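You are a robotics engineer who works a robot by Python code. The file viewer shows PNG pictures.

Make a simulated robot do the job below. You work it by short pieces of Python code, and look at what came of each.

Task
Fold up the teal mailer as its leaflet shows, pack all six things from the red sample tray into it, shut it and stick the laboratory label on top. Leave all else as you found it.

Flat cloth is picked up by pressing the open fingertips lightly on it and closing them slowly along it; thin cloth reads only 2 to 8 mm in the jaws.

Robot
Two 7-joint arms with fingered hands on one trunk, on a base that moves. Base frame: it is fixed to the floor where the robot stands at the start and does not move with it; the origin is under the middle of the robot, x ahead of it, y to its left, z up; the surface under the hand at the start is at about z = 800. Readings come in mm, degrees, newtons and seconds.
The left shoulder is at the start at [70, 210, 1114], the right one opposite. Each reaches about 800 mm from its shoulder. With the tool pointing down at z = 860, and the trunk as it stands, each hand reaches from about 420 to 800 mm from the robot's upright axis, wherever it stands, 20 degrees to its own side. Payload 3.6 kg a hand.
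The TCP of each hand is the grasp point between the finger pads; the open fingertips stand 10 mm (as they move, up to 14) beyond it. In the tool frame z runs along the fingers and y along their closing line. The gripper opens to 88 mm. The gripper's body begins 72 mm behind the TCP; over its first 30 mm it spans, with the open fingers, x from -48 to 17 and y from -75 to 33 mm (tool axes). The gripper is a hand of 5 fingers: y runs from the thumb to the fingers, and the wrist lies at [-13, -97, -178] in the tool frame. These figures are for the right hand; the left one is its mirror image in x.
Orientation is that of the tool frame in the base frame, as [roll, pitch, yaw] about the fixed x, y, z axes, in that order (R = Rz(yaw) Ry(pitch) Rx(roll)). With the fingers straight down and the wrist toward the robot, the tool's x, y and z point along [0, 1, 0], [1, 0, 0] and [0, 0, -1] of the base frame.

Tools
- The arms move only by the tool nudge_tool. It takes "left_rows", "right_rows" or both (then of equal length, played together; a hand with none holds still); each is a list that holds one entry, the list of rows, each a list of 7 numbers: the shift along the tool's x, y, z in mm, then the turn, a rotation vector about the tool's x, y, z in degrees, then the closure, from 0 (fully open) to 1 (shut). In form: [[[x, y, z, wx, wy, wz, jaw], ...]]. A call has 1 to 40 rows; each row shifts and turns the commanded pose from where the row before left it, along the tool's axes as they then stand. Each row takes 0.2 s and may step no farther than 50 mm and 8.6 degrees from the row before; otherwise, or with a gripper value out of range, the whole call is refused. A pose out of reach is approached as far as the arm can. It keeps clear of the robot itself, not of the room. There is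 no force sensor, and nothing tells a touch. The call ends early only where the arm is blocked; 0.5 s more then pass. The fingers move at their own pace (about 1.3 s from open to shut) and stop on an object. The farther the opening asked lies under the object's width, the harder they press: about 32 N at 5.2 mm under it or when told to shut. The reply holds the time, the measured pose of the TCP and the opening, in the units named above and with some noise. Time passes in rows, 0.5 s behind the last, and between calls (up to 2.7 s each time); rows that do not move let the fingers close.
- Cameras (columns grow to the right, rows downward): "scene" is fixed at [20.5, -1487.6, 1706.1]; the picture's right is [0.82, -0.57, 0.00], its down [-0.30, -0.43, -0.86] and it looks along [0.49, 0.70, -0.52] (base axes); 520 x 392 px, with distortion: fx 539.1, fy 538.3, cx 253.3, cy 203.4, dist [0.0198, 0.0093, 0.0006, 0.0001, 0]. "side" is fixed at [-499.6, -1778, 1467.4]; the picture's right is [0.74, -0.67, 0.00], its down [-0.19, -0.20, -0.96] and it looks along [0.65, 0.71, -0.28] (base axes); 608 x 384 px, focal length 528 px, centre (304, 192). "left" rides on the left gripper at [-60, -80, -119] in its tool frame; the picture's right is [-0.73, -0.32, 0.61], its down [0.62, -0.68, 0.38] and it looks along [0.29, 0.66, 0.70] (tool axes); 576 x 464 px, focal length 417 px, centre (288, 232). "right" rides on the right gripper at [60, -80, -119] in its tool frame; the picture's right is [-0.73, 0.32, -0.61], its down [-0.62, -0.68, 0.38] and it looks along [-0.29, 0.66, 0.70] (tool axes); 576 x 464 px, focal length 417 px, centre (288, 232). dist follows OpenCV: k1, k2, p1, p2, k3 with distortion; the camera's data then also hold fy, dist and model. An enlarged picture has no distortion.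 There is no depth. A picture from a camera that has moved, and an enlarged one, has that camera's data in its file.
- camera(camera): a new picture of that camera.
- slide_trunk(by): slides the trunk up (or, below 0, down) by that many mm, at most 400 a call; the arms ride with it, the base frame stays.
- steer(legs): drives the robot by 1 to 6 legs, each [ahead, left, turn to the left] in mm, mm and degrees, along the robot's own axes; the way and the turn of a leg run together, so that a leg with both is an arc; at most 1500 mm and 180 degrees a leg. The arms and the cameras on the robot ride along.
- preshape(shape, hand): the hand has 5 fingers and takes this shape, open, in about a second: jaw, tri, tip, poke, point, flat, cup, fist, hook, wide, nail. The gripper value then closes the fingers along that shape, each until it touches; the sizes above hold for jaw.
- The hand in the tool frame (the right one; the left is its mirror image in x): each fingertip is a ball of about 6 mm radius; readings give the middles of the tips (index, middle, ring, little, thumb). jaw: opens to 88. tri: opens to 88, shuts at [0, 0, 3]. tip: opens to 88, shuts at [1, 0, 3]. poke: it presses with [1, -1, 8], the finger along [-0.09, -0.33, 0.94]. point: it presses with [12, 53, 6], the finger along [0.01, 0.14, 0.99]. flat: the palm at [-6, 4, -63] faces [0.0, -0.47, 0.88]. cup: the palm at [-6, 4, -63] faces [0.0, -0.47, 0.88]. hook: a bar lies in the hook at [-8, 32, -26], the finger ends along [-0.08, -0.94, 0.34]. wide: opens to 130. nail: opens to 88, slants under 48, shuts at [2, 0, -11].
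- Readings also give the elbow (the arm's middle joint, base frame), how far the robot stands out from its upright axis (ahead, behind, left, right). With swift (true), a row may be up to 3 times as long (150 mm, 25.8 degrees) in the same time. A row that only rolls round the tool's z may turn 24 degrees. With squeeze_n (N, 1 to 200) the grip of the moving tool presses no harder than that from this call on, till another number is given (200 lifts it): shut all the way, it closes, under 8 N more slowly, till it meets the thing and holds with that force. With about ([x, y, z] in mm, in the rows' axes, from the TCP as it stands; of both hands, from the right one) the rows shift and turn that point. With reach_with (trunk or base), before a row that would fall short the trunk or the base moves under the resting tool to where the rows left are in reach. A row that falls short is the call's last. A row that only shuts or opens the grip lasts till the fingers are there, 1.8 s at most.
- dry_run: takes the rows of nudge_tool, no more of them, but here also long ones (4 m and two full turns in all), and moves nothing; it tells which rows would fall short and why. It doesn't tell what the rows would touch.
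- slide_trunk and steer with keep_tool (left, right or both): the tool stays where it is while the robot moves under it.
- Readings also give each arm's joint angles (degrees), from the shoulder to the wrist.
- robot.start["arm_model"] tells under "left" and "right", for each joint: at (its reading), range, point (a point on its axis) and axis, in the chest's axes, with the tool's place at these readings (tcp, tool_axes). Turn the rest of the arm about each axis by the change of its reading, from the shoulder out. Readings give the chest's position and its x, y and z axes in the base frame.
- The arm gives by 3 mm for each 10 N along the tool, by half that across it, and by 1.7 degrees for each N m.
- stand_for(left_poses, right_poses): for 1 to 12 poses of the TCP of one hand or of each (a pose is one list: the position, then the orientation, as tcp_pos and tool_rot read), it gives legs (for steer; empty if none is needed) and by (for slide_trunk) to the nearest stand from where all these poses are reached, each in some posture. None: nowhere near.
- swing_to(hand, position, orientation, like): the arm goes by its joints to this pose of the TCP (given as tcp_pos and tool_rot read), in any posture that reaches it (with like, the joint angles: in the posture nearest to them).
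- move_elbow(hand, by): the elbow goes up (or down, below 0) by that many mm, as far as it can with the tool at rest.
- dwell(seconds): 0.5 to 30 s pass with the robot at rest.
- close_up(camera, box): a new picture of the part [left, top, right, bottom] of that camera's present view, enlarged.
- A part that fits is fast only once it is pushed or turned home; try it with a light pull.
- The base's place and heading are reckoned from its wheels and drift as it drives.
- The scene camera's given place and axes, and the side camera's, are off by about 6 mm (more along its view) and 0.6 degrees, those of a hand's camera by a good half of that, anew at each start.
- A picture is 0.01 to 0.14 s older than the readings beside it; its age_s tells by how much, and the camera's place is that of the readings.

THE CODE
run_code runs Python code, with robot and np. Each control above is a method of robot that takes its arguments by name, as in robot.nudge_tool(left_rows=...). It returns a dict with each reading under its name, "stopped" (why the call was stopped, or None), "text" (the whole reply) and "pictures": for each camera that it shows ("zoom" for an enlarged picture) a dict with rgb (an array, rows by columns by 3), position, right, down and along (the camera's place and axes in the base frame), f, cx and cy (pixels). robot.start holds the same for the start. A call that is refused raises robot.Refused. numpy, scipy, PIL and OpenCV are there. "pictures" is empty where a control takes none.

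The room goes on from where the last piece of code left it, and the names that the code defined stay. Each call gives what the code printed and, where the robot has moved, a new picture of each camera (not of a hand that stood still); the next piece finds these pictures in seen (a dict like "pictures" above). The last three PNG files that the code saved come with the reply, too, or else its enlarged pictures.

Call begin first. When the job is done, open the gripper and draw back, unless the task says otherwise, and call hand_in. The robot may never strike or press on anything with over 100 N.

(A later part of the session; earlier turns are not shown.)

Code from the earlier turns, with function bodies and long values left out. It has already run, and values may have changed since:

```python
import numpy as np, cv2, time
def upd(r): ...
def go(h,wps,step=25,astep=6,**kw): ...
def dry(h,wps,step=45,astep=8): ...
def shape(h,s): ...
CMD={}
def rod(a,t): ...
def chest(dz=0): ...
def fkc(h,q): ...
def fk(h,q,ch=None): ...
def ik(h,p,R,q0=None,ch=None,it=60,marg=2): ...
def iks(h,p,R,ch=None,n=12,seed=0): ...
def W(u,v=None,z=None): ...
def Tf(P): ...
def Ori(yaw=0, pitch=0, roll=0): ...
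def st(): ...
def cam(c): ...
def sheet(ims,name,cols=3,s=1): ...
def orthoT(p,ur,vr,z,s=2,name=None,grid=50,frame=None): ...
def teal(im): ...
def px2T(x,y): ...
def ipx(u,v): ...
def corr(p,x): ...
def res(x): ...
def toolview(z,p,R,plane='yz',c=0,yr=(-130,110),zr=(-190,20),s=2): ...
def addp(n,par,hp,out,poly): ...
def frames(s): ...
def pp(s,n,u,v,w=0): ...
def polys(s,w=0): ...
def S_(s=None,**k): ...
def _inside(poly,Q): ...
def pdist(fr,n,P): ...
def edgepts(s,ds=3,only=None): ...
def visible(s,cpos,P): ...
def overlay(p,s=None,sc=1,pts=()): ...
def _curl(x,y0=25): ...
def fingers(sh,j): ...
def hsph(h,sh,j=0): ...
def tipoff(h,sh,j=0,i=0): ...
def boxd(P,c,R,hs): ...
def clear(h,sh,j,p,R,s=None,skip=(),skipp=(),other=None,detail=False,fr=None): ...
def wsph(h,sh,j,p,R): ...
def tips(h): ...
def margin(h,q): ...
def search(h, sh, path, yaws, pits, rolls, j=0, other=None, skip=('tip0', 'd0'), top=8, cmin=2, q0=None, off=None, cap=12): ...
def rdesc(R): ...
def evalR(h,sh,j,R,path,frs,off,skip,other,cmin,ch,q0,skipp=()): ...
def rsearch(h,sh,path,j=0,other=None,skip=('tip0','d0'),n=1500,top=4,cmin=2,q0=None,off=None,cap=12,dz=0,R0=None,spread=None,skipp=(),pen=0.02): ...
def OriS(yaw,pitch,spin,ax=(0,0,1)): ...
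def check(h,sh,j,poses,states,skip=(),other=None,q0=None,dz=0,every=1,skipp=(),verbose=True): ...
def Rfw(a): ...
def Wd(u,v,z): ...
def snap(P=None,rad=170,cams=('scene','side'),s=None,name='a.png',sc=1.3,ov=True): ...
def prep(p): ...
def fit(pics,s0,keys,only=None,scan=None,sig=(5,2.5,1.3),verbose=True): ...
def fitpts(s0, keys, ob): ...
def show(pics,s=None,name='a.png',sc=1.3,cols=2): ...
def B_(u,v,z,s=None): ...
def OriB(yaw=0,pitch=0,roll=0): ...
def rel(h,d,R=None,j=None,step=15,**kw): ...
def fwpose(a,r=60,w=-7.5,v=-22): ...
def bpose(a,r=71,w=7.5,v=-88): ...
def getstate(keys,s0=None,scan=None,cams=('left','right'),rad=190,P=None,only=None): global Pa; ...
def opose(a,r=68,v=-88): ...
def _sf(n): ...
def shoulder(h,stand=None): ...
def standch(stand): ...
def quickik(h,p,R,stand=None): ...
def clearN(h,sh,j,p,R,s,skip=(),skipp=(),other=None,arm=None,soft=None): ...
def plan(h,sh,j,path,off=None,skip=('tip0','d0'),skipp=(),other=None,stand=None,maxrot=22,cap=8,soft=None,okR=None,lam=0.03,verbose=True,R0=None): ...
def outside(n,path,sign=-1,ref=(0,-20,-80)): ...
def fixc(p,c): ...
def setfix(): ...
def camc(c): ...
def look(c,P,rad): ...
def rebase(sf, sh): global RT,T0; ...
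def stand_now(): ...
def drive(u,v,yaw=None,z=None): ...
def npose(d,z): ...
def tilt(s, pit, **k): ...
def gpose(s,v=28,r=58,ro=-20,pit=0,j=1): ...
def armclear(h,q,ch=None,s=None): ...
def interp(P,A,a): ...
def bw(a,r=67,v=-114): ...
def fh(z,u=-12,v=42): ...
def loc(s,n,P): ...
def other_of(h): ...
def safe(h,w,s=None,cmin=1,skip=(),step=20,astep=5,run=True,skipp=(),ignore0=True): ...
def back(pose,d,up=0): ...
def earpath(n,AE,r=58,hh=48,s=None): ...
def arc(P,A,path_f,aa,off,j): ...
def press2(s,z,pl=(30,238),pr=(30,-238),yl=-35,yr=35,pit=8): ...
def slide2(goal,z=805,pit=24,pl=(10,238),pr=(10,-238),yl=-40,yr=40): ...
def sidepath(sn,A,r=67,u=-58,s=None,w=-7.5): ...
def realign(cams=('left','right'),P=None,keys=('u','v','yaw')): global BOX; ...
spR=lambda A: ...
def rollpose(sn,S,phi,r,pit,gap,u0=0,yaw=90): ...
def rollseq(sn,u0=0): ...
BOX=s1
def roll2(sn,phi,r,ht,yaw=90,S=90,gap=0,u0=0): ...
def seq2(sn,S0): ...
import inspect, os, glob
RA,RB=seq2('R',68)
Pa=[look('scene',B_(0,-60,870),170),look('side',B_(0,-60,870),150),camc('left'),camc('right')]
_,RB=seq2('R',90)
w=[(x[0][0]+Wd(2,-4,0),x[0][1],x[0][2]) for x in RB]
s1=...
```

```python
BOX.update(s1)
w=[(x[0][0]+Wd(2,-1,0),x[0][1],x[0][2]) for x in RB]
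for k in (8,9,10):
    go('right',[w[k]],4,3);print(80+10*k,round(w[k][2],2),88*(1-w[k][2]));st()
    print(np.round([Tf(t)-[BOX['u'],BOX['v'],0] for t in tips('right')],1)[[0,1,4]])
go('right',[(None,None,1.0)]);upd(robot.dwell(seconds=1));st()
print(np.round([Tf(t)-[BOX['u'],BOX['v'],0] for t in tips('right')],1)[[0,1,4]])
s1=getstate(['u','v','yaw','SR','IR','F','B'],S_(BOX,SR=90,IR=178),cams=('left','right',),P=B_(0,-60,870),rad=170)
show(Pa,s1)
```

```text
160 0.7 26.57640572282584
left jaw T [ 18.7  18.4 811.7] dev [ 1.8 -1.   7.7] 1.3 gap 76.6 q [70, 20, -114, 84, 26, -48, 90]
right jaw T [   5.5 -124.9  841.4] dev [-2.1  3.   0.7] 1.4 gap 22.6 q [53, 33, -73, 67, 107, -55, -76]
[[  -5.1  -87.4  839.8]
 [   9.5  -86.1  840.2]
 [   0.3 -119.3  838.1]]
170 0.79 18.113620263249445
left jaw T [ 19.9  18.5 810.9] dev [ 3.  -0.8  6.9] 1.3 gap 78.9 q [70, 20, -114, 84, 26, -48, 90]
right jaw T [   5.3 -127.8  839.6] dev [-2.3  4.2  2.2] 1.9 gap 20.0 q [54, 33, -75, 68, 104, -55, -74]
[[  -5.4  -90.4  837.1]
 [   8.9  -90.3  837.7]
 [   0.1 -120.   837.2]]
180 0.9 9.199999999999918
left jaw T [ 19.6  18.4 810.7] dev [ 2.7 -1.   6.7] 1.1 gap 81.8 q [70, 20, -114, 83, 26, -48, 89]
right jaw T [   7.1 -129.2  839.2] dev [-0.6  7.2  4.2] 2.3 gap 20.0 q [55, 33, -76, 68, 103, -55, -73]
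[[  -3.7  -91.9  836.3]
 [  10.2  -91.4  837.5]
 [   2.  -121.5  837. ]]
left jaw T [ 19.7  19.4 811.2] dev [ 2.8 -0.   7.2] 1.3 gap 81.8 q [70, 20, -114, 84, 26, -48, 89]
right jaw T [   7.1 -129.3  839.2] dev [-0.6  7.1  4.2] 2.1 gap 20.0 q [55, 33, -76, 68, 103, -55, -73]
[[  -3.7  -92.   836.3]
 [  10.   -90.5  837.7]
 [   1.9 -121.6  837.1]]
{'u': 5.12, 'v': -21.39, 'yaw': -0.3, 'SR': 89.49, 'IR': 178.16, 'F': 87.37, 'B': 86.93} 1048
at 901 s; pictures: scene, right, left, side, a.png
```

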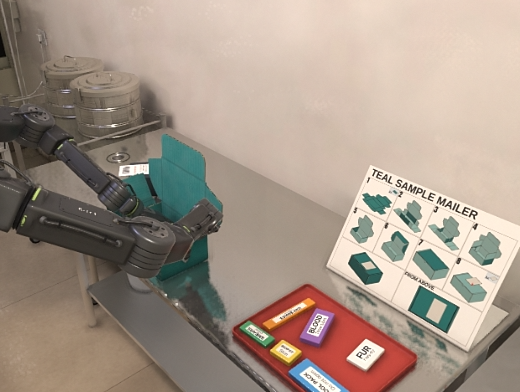

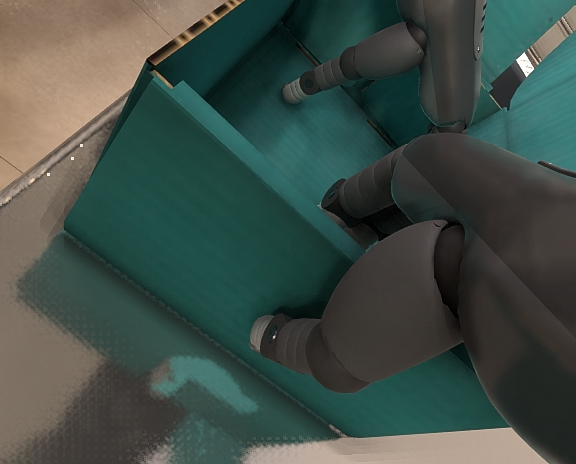

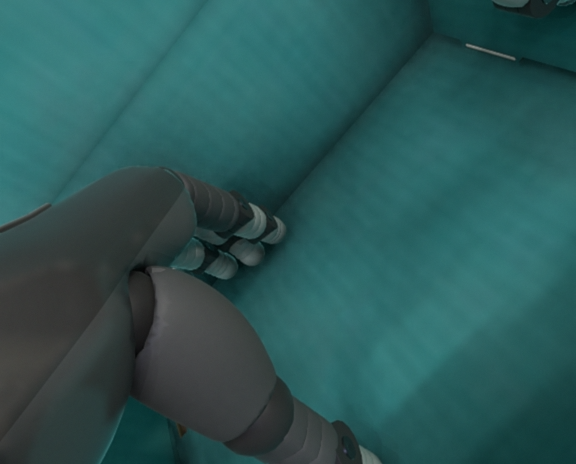

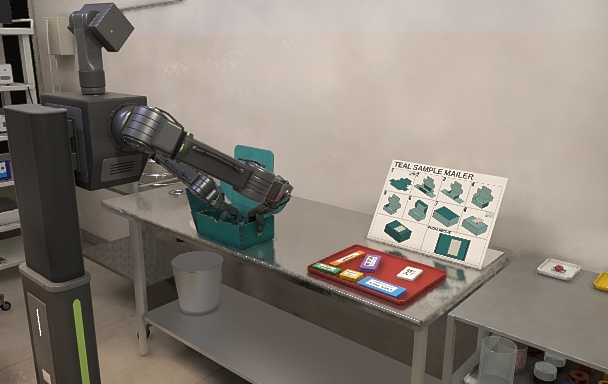

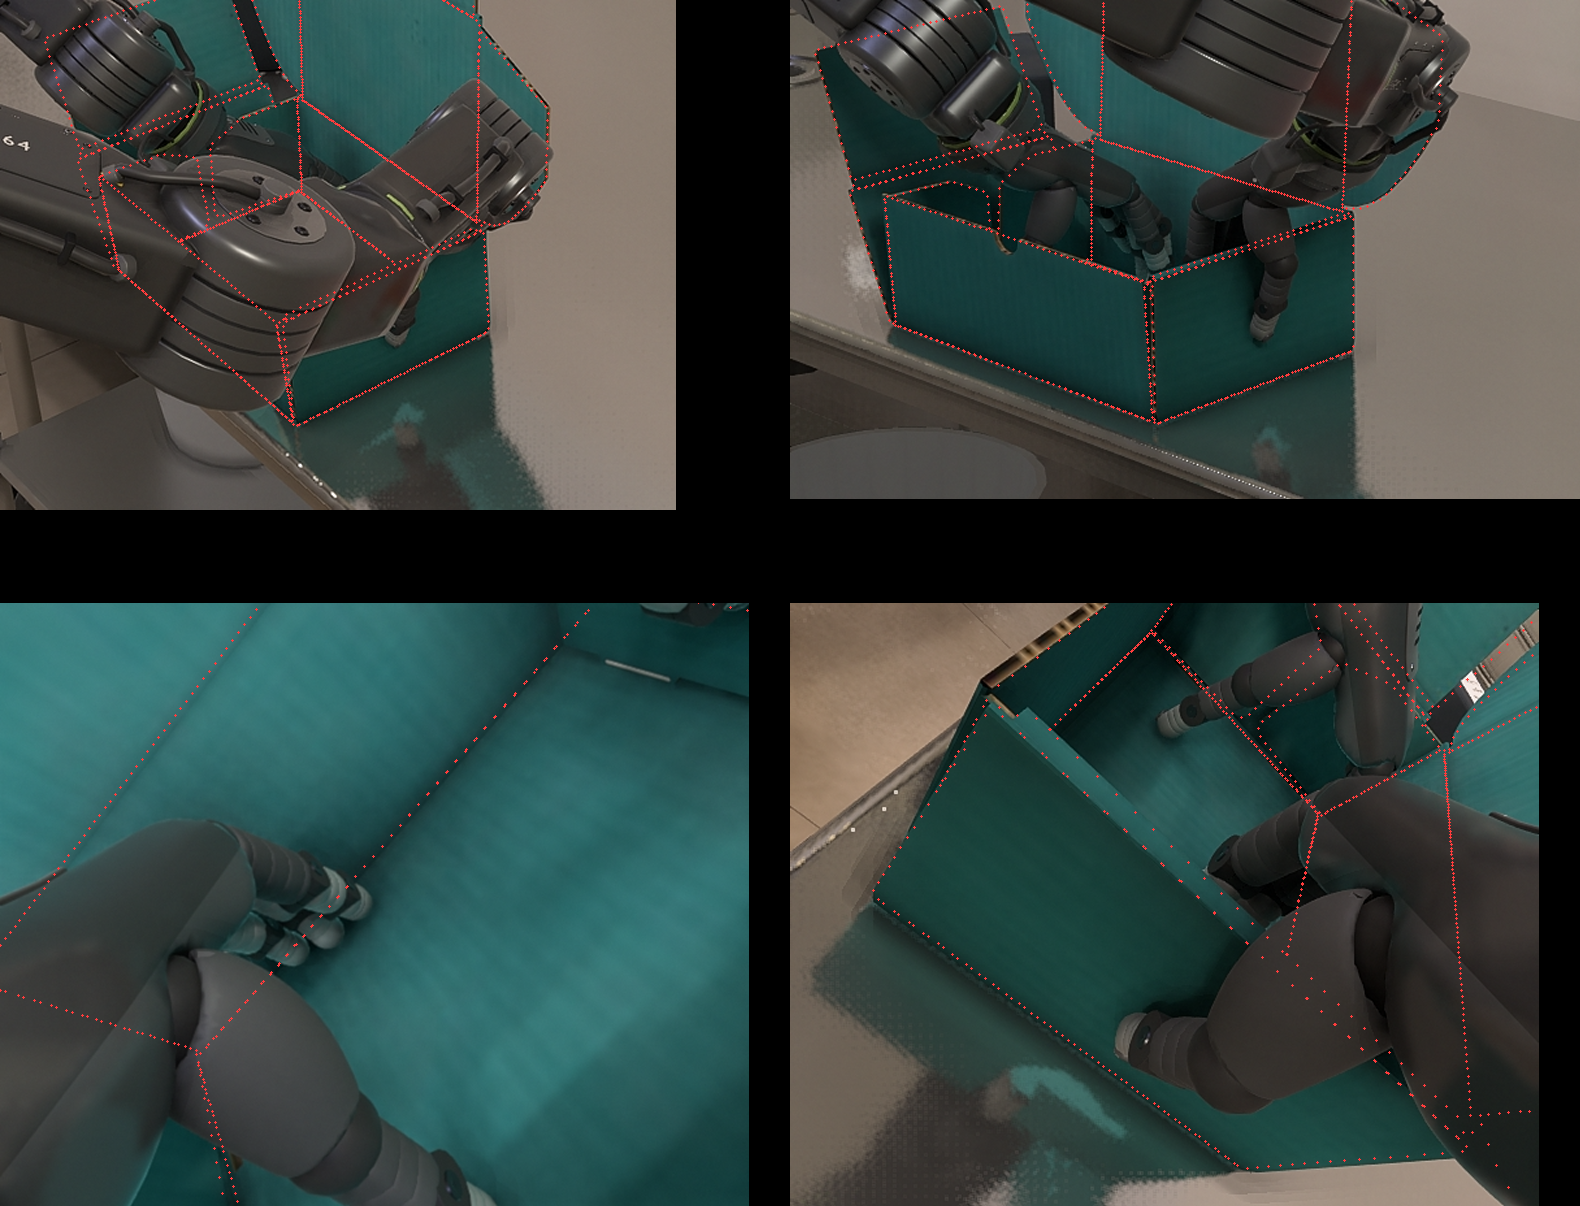

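```python
BOX.update(s1)
z1=look('left',B_(45,-105,806),45)
s2=fit([z1,Pa[2]],S_(BOX,IR=168),['IR'],scan={'IR':range(160,181,1)})
sheet([overlay(z1,s2,1.5),cv2.resize(z1['rgb'],None,fx=1.5,fy=1.5)],'a.png',2)
```

```text
{'IR': 172.66} 61
at 903 s; pictures: a.png
```

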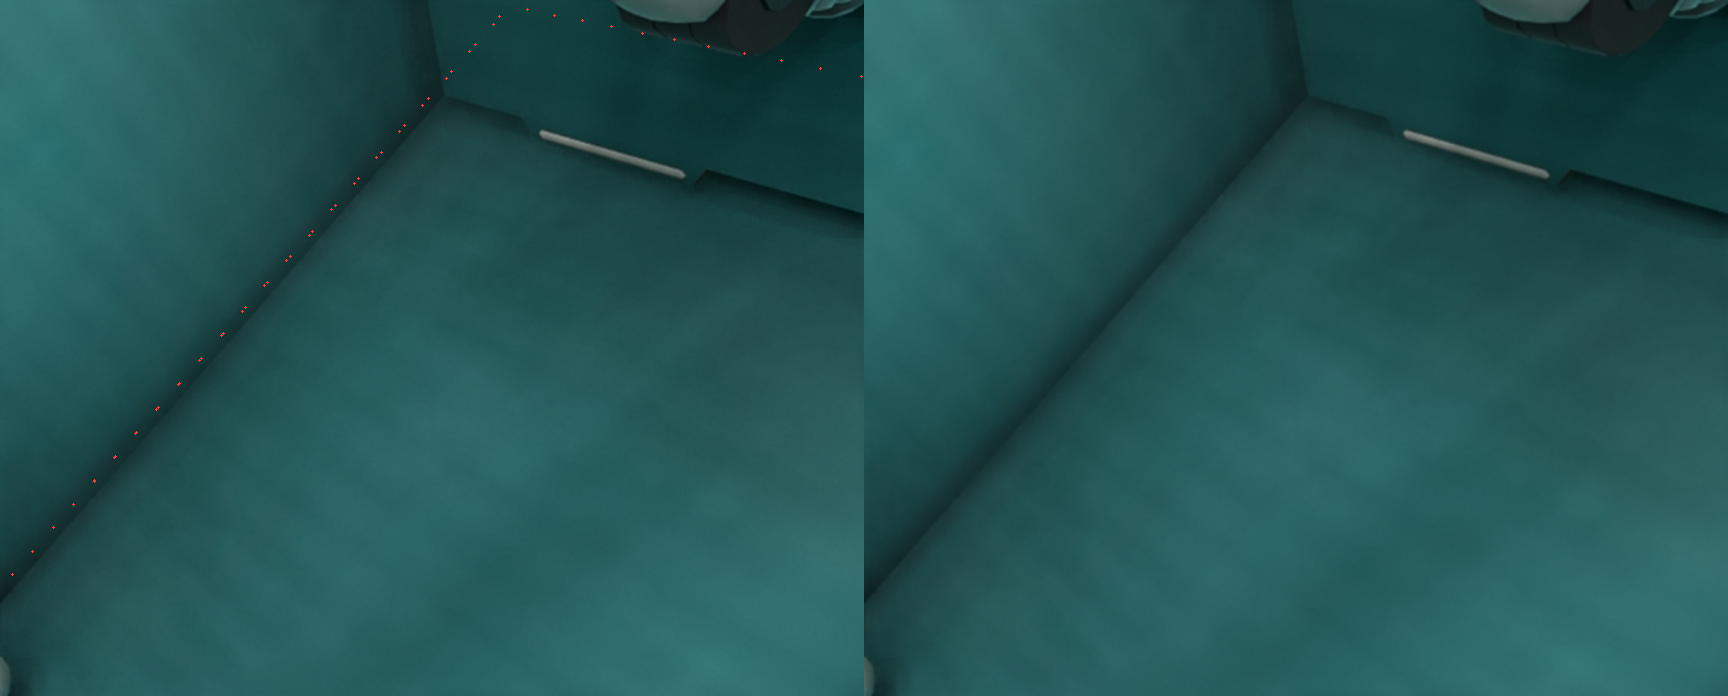

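```python
p,R=CMD['right']
go('right',[(p+Wd(0,1,6),R,1.0)],2,3,squeeze_n=40);upd(robot.dwell(seconds=1));st()
print(np.round([Tf(t)-[BOX['u'],BOX['v'],0] for t in tips('right')],1))
z1=look('left',B_(45,-105,806),45)
sheet([z1['rgb'],camc('right')['rgb']],'a.png',2)
```

```text
left jaw T [ 20.7  19.1 811.1] dev [ 3.8 -0.3  7.1] 1.3 gap 81.6 q [70, 21, -113, 84, 25, -48, 90]
right jaw T [   6.7 -131.7  840.3] dev [-0.9  3.7 -0.7] 1.8 gap 16.4 q [55, 33, -76, 68, 102, -55, -72]
[[  -3.1  -96.1  838.5]
 [  10.4  -95.6  839. ]
 [  24.2  -95.1  842. ]
 [  36.5  -94.9  851.1]
 [   0.8 -121.5  839.4]]
at 908 s; pictures: scene, right, side, a.png
```

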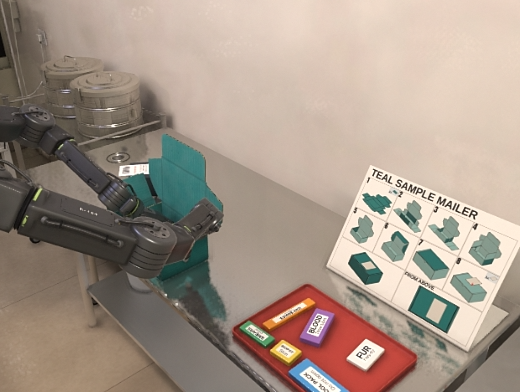

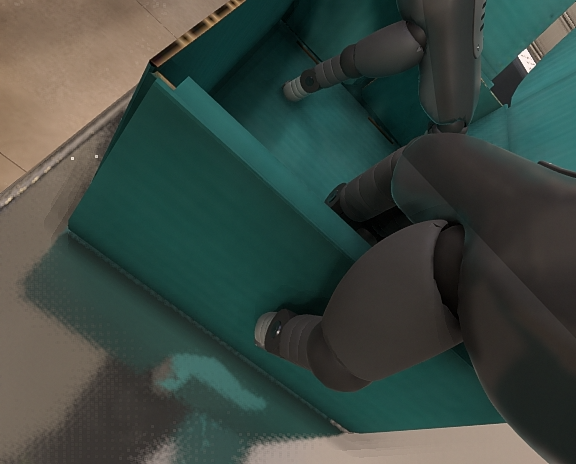

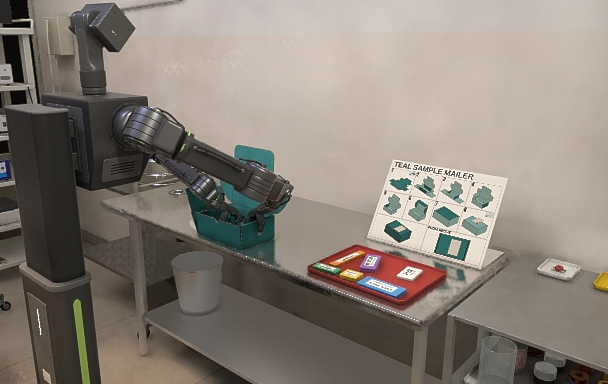

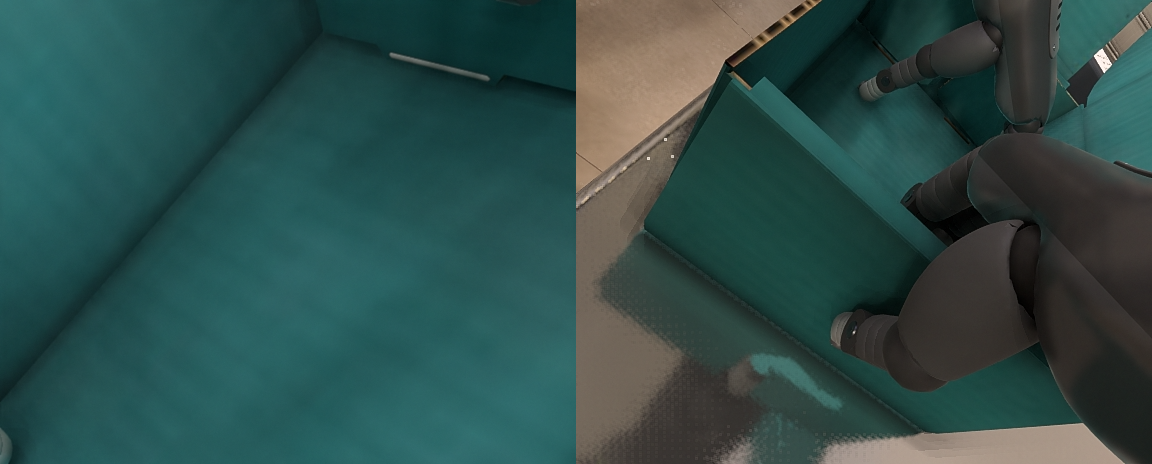

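```python
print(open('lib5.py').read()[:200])
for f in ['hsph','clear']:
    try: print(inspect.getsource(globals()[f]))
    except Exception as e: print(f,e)
s=S_(BOX,SR=90,IR=172)
for pit in (-15,-8,0,8,15):
    print(pit,[ (z,clear('right','jaw',0.8,B_(2,-112,z),OriB(90,pit),s,detail=True,skip=('tip0','tip1','tip2','tip3','tip4','d0','d1','d2','d3','d4'))[0]) for z in (838,830,824,818)])
```

```text
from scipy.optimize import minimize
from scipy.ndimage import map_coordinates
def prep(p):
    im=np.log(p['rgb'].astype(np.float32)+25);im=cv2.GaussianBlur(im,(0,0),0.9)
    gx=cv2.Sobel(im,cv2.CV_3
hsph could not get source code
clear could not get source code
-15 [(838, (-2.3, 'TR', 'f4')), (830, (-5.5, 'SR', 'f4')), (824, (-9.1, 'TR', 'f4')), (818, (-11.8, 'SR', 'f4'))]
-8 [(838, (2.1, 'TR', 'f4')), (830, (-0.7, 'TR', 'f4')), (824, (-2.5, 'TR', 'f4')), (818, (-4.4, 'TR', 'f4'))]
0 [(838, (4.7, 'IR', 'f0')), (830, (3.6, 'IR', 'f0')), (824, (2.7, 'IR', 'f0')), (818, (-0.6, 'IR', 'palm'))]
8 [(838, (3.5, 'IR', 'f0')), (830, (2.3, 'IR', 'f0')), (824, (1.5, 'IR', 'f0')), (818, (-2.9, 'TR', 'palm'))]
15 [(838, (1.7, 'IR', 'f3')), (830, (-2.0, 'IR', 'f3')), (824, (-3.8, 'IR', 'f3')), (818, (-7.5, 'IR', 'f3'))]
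at 908 s; pictures: none, as the robot has not moved
```

```python
go('right',[(None,None,0.74)]);upd(robot.dwell(seconds=.5));st()
go('right',[(B_(3,-112,826),OriB(90,3),0.74)],4,2);st()
print(np.round([Tf(t)-[BOX['u'],BOX['v'],0] for t in tips('right')],1)[[0,1,4]])
go('right',[(None,None,1.0)],squeeze_n=200);upd(robot.dwell(seconds=1));st()
print(np.round([Tf(t)-[BOX['u'],BOX['v'],0] for t in tips('right')],1))
z1=look('left',B_(45,-105,806),45)
sheet([z1['rgb'],camc('right')['rgb']],'a.png',2)
```

```text
left jaw T [ 19.6  18.  812.5] dev [ 2.6 -1.4  8.5] 1.3 gap 80.4 q [70, 21, -114, 84, 25, -48, 90]
right jaw T [   6.8 -131.9  840.7] dev [-0.9  3.5 -0.3] 1.4 gap 22.8 q [55, 33, -76, 69, 102, -55, -71]
left jaw T [ 19.9  18.1 812.3] dev [ 2.9 -1.3  8.3] 1.3 gap 80.4 q [70, 21, -114, 84, 25, -48, 90]
right jaw T [   4.9 -128.3  824.5] dev [-2.7  5.1 -1.5] 1.5 gap 22.8 q [52, 32, -74, 65, 105, -55, -77]
[[  -4.8  -90.4  823.2]
 [   9.   -89.7  821.7]
 [   0.1 -124.9  819.8]]
left jaw T [ 20.2  19.2 810.6] dev [ 3.3 -0.2  6.6] 1.3 gap 80.9 q [70, 21, -113, 84, 25, -48, 90]
right jaw T [   4.7 -128.3  824.3] dev [-2.9  5.1 -1.7] 1.7 gap 1.7 q [52, 32, -74, 65, 105, -55, -77]
[[  -5.5 -101.6  821. ]
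 [   4.8 -101.2  821.9]
 [  22.9 -101.8  825. ]
 [  35.3 -102.7  835. ]
 [  -1.  -117.1  821.7]]
at 917 s; pictures: scene, right, side, a.png
```

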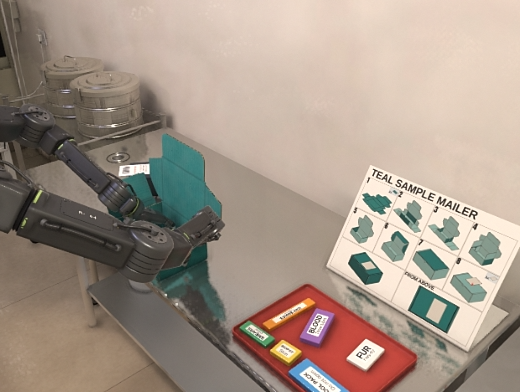

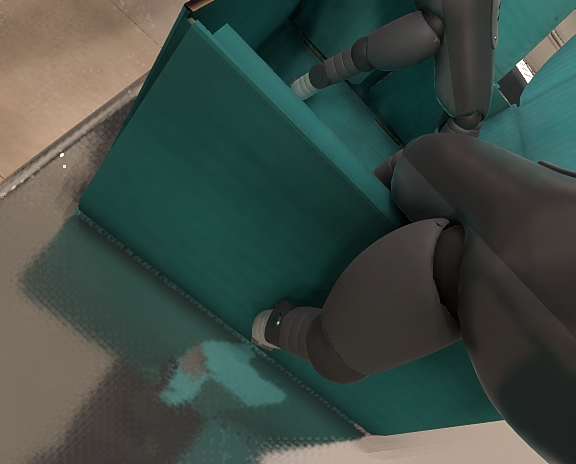

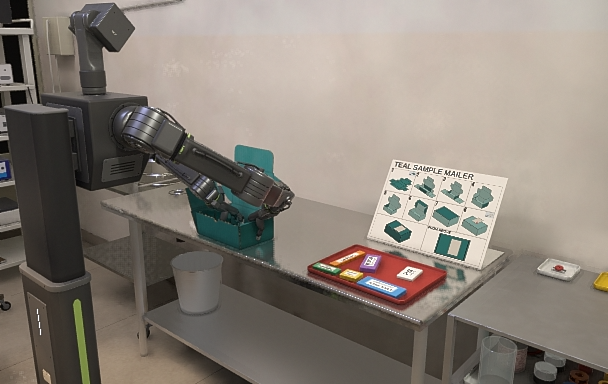

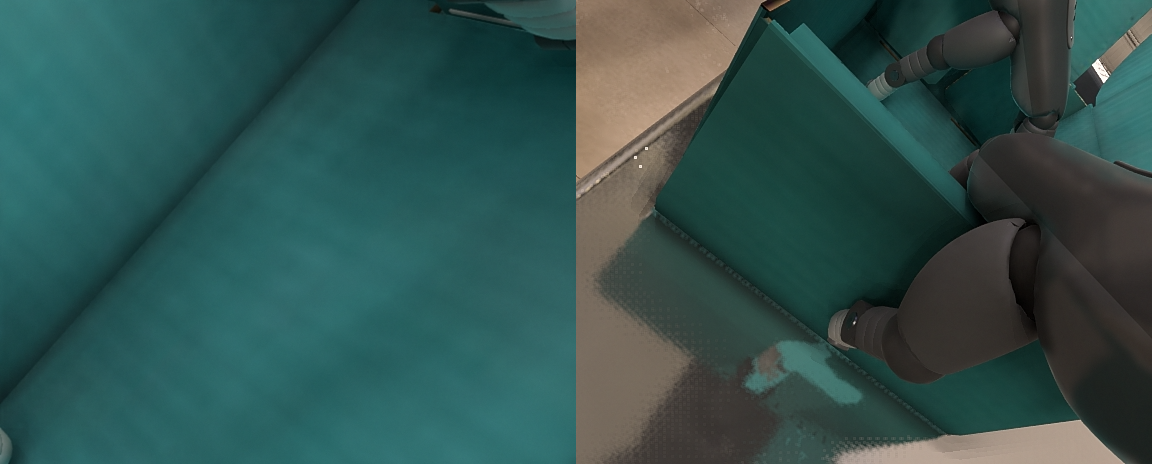

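```python
go('right',[(None,None,0.6)]);upd(robot.dwell(seconds=.5));st()
go('right',[(B_(3,-116,900),OriB(90,3),0.6),(B_(0,-150,980),OriB(80,8),0.3)],12,4);st()
s1=getstate(['u','v','yaw','SR','IR','F','B'],S_(BOX,SR=90,IR=180),cams=('left','right',),P=B_(0,-60,870),rad=170)
z1=look('left',B_(45,-112,806),35)
sheet([overlay(p,s1,1.2) for p in Pa[:2]+Pa[3:]]+[cv2.resize(z1['rgb'],None,fx=1.2,fy=1.2)],'a.png',2)
```

```text
left jaw T [ 20.4  19.5 810.1] dev [3.5 0.1 6.1] 1.3 gap 86.4 q [70, 21, -113, 84, 25, -48, 90]
right jaw T [   6.5 -130.4  824.8] dev [-1.1  3.  -1.2] 1.6 gap 36.5 q [52, 32, -74, 65, 105, -55, -77]
left jaw T [ 20.1  19.2 810.1] dev [ 3.2 -0.2  6.1] 1.2 gap 80.8 q [70, 21, -114, 84, 25, -48, 90]
right jaw T [   1.6 -171.1  979.6] dev [-2.7  0.3 -0.4] 1.4 gap 58.6 q [61, 51, -70, 91, 108, -55, -55]
{'u': 6.72, 'v': -18.06, 'yaw': -0.79, 'SR': 89.46, 'IR': 179.53, 'F': 88.17, 'B': 87.05} 1376
at 925 s; pictures: scene, right, side, a.png
```

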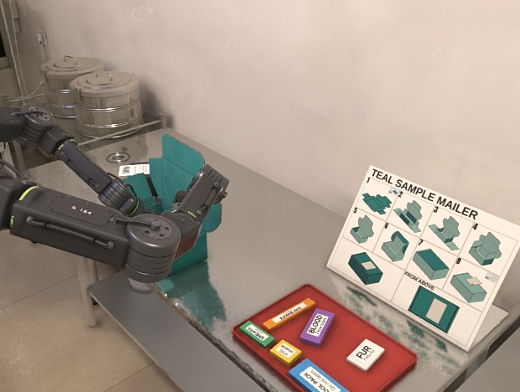

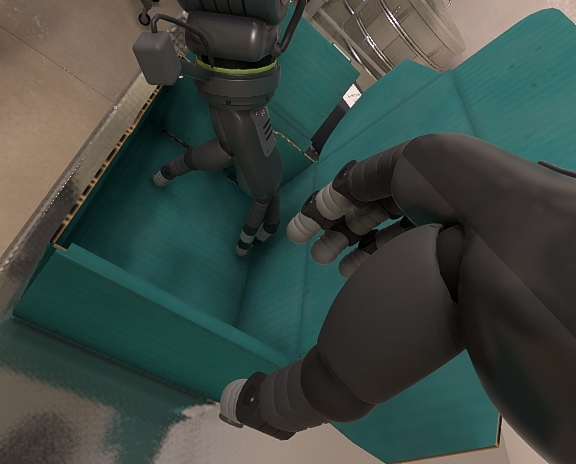

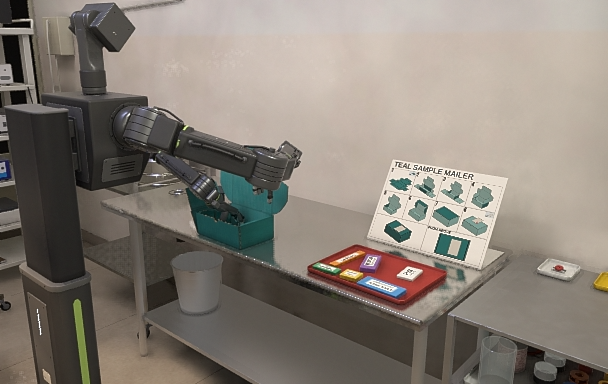

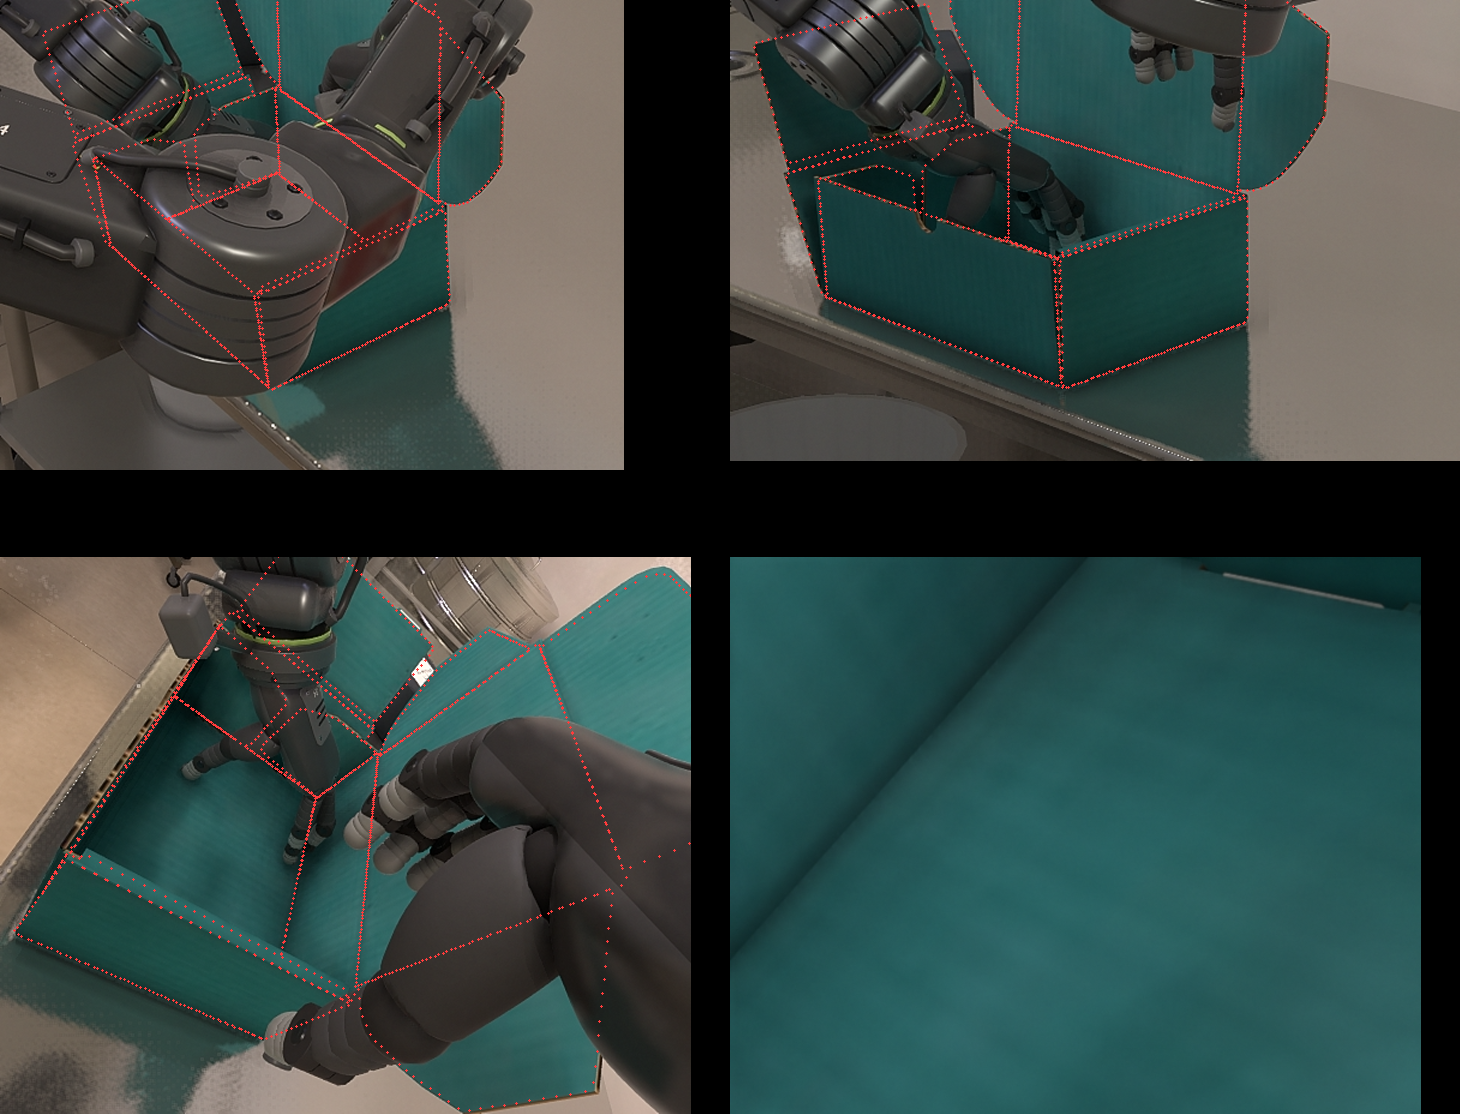

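```python
BOX.update(s1)
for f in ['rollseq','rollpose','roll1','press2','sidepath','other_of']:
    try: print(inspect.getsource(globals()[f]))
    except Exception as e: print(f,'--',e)
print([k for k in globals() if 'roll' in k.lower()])
```

```text
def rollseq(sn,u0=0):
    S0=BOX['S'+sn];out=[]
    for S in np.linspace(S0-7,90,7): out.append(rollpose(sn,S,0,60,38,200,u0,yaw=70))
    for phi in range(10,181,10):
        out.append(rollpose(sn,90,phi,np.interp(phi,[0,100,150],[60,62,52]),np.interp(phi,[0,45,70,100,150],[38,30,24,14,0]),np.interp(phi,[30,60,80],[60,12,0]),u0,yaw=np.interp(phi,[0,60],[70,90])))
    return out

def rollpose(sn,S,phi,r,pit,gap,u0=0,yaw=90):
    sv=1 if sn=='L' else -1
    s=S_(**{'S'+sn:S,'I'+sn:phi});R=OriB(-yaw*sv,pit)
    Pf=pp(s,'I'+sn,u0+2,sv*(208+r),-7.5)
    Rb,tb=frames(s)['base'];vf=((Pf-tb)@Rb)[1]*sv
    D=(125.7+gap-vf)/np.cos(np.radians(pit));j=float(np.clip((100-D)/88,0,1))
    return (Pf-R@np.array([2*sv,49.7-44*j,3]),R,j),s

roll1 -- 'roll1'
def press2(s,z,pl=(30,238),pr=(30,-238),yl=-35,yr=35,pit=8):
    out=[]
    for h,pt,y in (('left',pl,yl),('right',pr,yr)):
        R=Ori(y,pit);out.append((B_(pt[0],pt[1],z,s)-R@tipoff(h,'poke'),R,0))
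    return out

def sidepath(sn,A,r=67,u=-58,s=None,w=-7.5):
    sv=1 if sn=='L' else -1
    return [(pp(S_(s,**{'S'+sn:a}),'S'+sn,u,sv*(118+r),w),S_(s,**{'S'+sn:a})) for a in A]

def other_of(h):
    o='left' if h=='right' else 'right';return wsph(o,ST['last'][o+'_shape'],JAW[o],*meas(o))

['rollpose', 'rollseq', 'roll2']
at 925 s; pictures: none, as the robot has not moved
```

```python
safe('right',[(B_(-30,-210,1000),OriB(50,8),0)])
p,R=CMD['left']
go('left',[(p+[0,0,15],R,0)],5)
safe('left',[(p+Wd(-5,0,70),R,0)],cmin=0)
za=look('left',B_(41,-112,803),30);zb=look('left',B_(-41,-112,803),30)
st()
sheet([za['rgb'],zb['rgb']],'a.png',2)
```

```text
safe right (42.9, 'DR', 'tip3') 0/9 arm (166, 'DR') 
safe left (7.2, 'B', 'f2') 0/7 arm (71, 'IL') 
left jaw T [ 14.   18.  877.9] dev [ 2.1 -1.4  3.9] 0.5 gap 80.8 q [77, 25, -112, 95, 32, -55, 87]
right jaw T [ -28.2 -228.7  998.1] dev [-2.1 -1.1 -1.9] 1.4 gap 86.9 q [58, 69, -72, 113, 84, -38, -11]
at 933 s; pictures: scene, right, left, side, a.png
```

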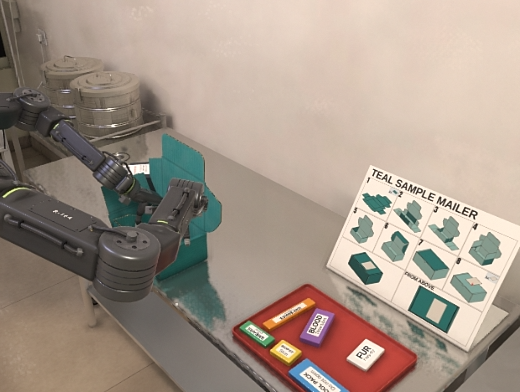

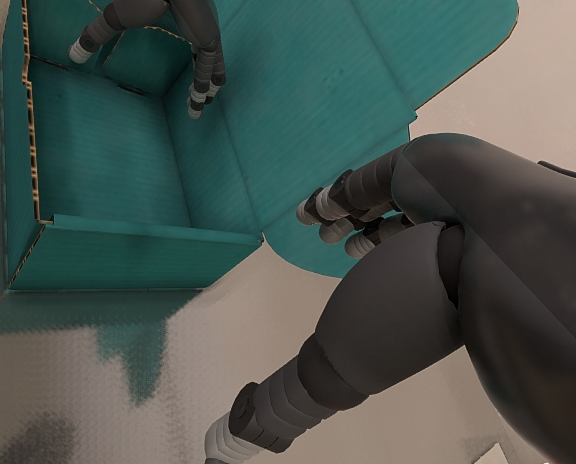

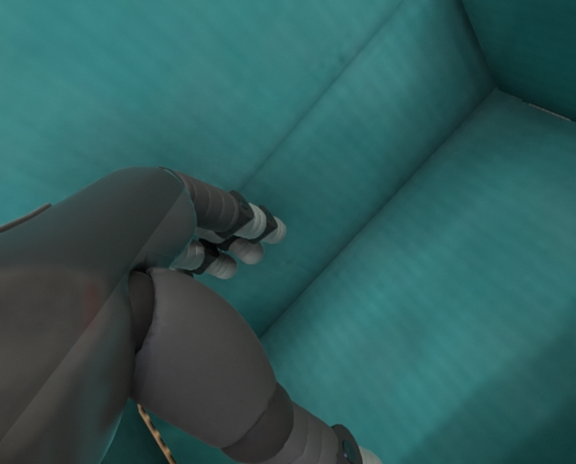

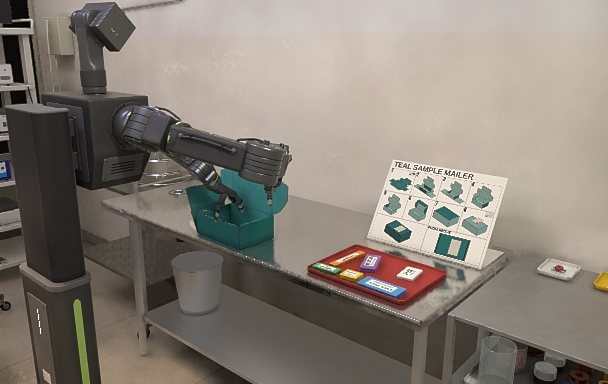

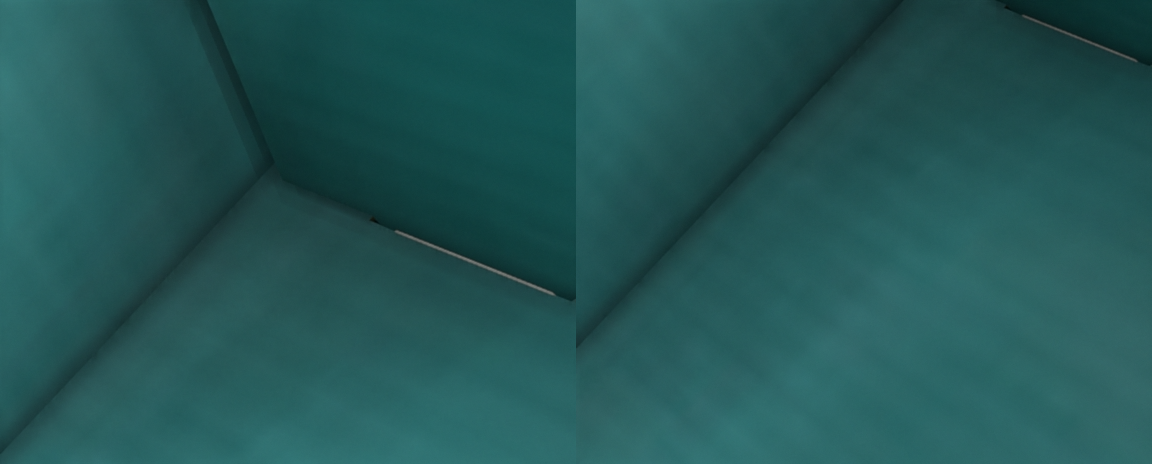

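```python
LS=rollseq('L')
for x in LS[:14]: print(np.round(Tf(x[0][0]),1),rdesc(x[0][1]),round(x[0][2],2),round(x[1]['SL']),x[1]['IL'])
p,R=CMD['left']
pre=(LS[0][0][0]+Wd(0,25,25),LS[0][0][1],0)
w=[(B_(-10,50,1000),R,0),(B_(-30,150,1030),OriB(-35,12),0),(B_(-20,230,1000),OriB(-60,28),0),pre]
print(dry('left',w+[x[0] for x in LS[:14]]))
safe('left',w,run=False)
LA,LB=seq2('L',68)
print(dry('left',w+[x[0] for x in LS[:14]]+[x[0] for x in LA+LB]))
```

```text
[ -3.9 221.1 898.3] z[0.2, -0.58, -0.79] y[0.26, -0.74, 0.62] 0.0 59 0
[ -4.  209.6 905.3] z[0.2, -0.58, -0.79] y[0.26, -0.74, 0.62] 0.0 64 0
[ -4.2 197.5 911.1] z[0.2, -0.58, -0.79] y[0.26, -0.74, 0.62] 0.0 69 0
[ -4.4 185.  915.9] z[0.2, -0.58, -0.79] y[0.26, -0.74, 0.62] 0.0 75 0
[ -4.6 172.  919.5] z[0.2, -0.58, -0.79] y[0.26, -0.74, 0.62] 0.0 80 0
[ -4.7 158.8 922. ] z[0.2, -0.58, -0.79] y[0.26, -0.74, 0.62] 0.0 85 0
[ -4.9 145.5 923.3] z[0.2, -0.58, -0.79] y[0.26, -0.74, 0.62] 0.0 90 0
[ -1.8 131.4 928.4] z[0.16, -0.57, -0.81] y[0.22, -0.78, 0.59] 0.13 90 10
[ -1.1 125.9 925. ] z[0.12, -0.55, -0.82] y[0.18, -0.8, 0.57] 0.0 90 20
[  1.1 116.2 922.9] z[0.09, -0.53, -0.84] y[0.13, -0.83, 0.54] 0.0 90 30
[  3.3 107.1 919. ] z[0.05, -0.51, -0.86] y[0.09, -0.85, 0.51] 0.0 90 40
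[  5.9  95.9 915.4] z[0.02, -0.48, -0.88] y[0.04, -0.88, 0.48] 0.08 90 50
[  8.1  84.  911.2] z[-0.01, -0.44, -0.9] y[-0.01, -0.9, 0.44] 0.21 90 60
[  8.   77.7 903.3] z[-0.01, -0.41, -0.91] y[-0.01, -0.91, 0.41] 0.22 90 70
every row is in reach
left fingertips at the last pose, as now bent (base frame): [[508.0, -243.0, 926.0], [523.0, -242.0, 925.0], [537.0, -240.0, 928.0], [549.0, -229.0, 941.0], [505.0, -151.0, 886.0]]
safe left (15.5, 'L', 'f2') 0/52 arm (108, 'IL') 
every row is in reach
left fingertips at the last pose, as now bent (base frame): [[507.0, -227.0, 837.0], [522.0, -226.0, 836.0], [536.0, -226.0, 839.0], [549.0, -220.0, 855.0], [504.0, -127.0, 837.0]]
at 935 s; pictures: scene, side
```

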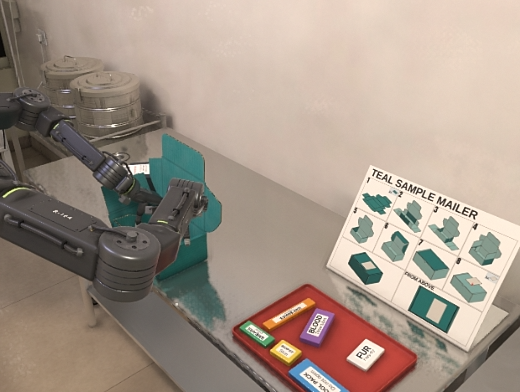

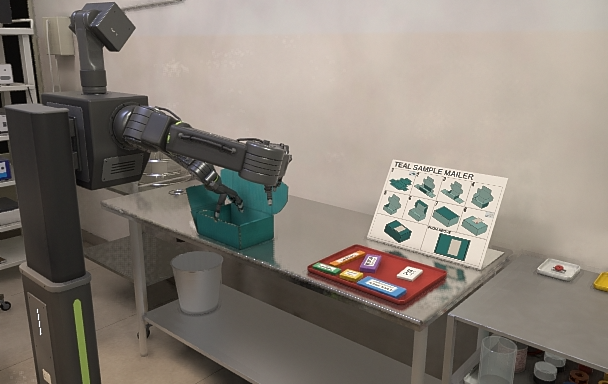

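```python
safe('left',w)
safe('right',[(B_(-5,-80,985),OriB(20,0),0),(B_(6,-46,900),OriB(12,0),0)])
st()
s1=getstate(['u','v','yaw','SL','F','B','FL','BL'],cams=('left','right',),P=B_(0,30,870),rad=190)
show(Pa,s1)
```

```text
safe left (15.5, 'L', 'f2') 0/52 arm (108, 'IL') 
safe right (14.2, 'L', 'f2') 28/29 arm (141, 'K') 
left jaw T [ -2.7 247.9 925.8] dev [1.2 1.7 2.5] 0.6 gap 80.8 q [76, 57, -121, 68, 18, 59, 49]
right jaw T [ 10.1 -62.  900.7] dev [-2.   2.2  0.7] 1.1 gap 86.9 q [56, 30, -80, 100, 27, -68, 65]
{'u': 6.91, 'v': -18.0, 'yaw': -1.22, 'SL': 63.83, 'F': 87.16, 'B': 86.61, 'FL': 93.36, 'BL': 88.34} 1648
at 947 s; pictures: scene, right, left, side, a.png
```

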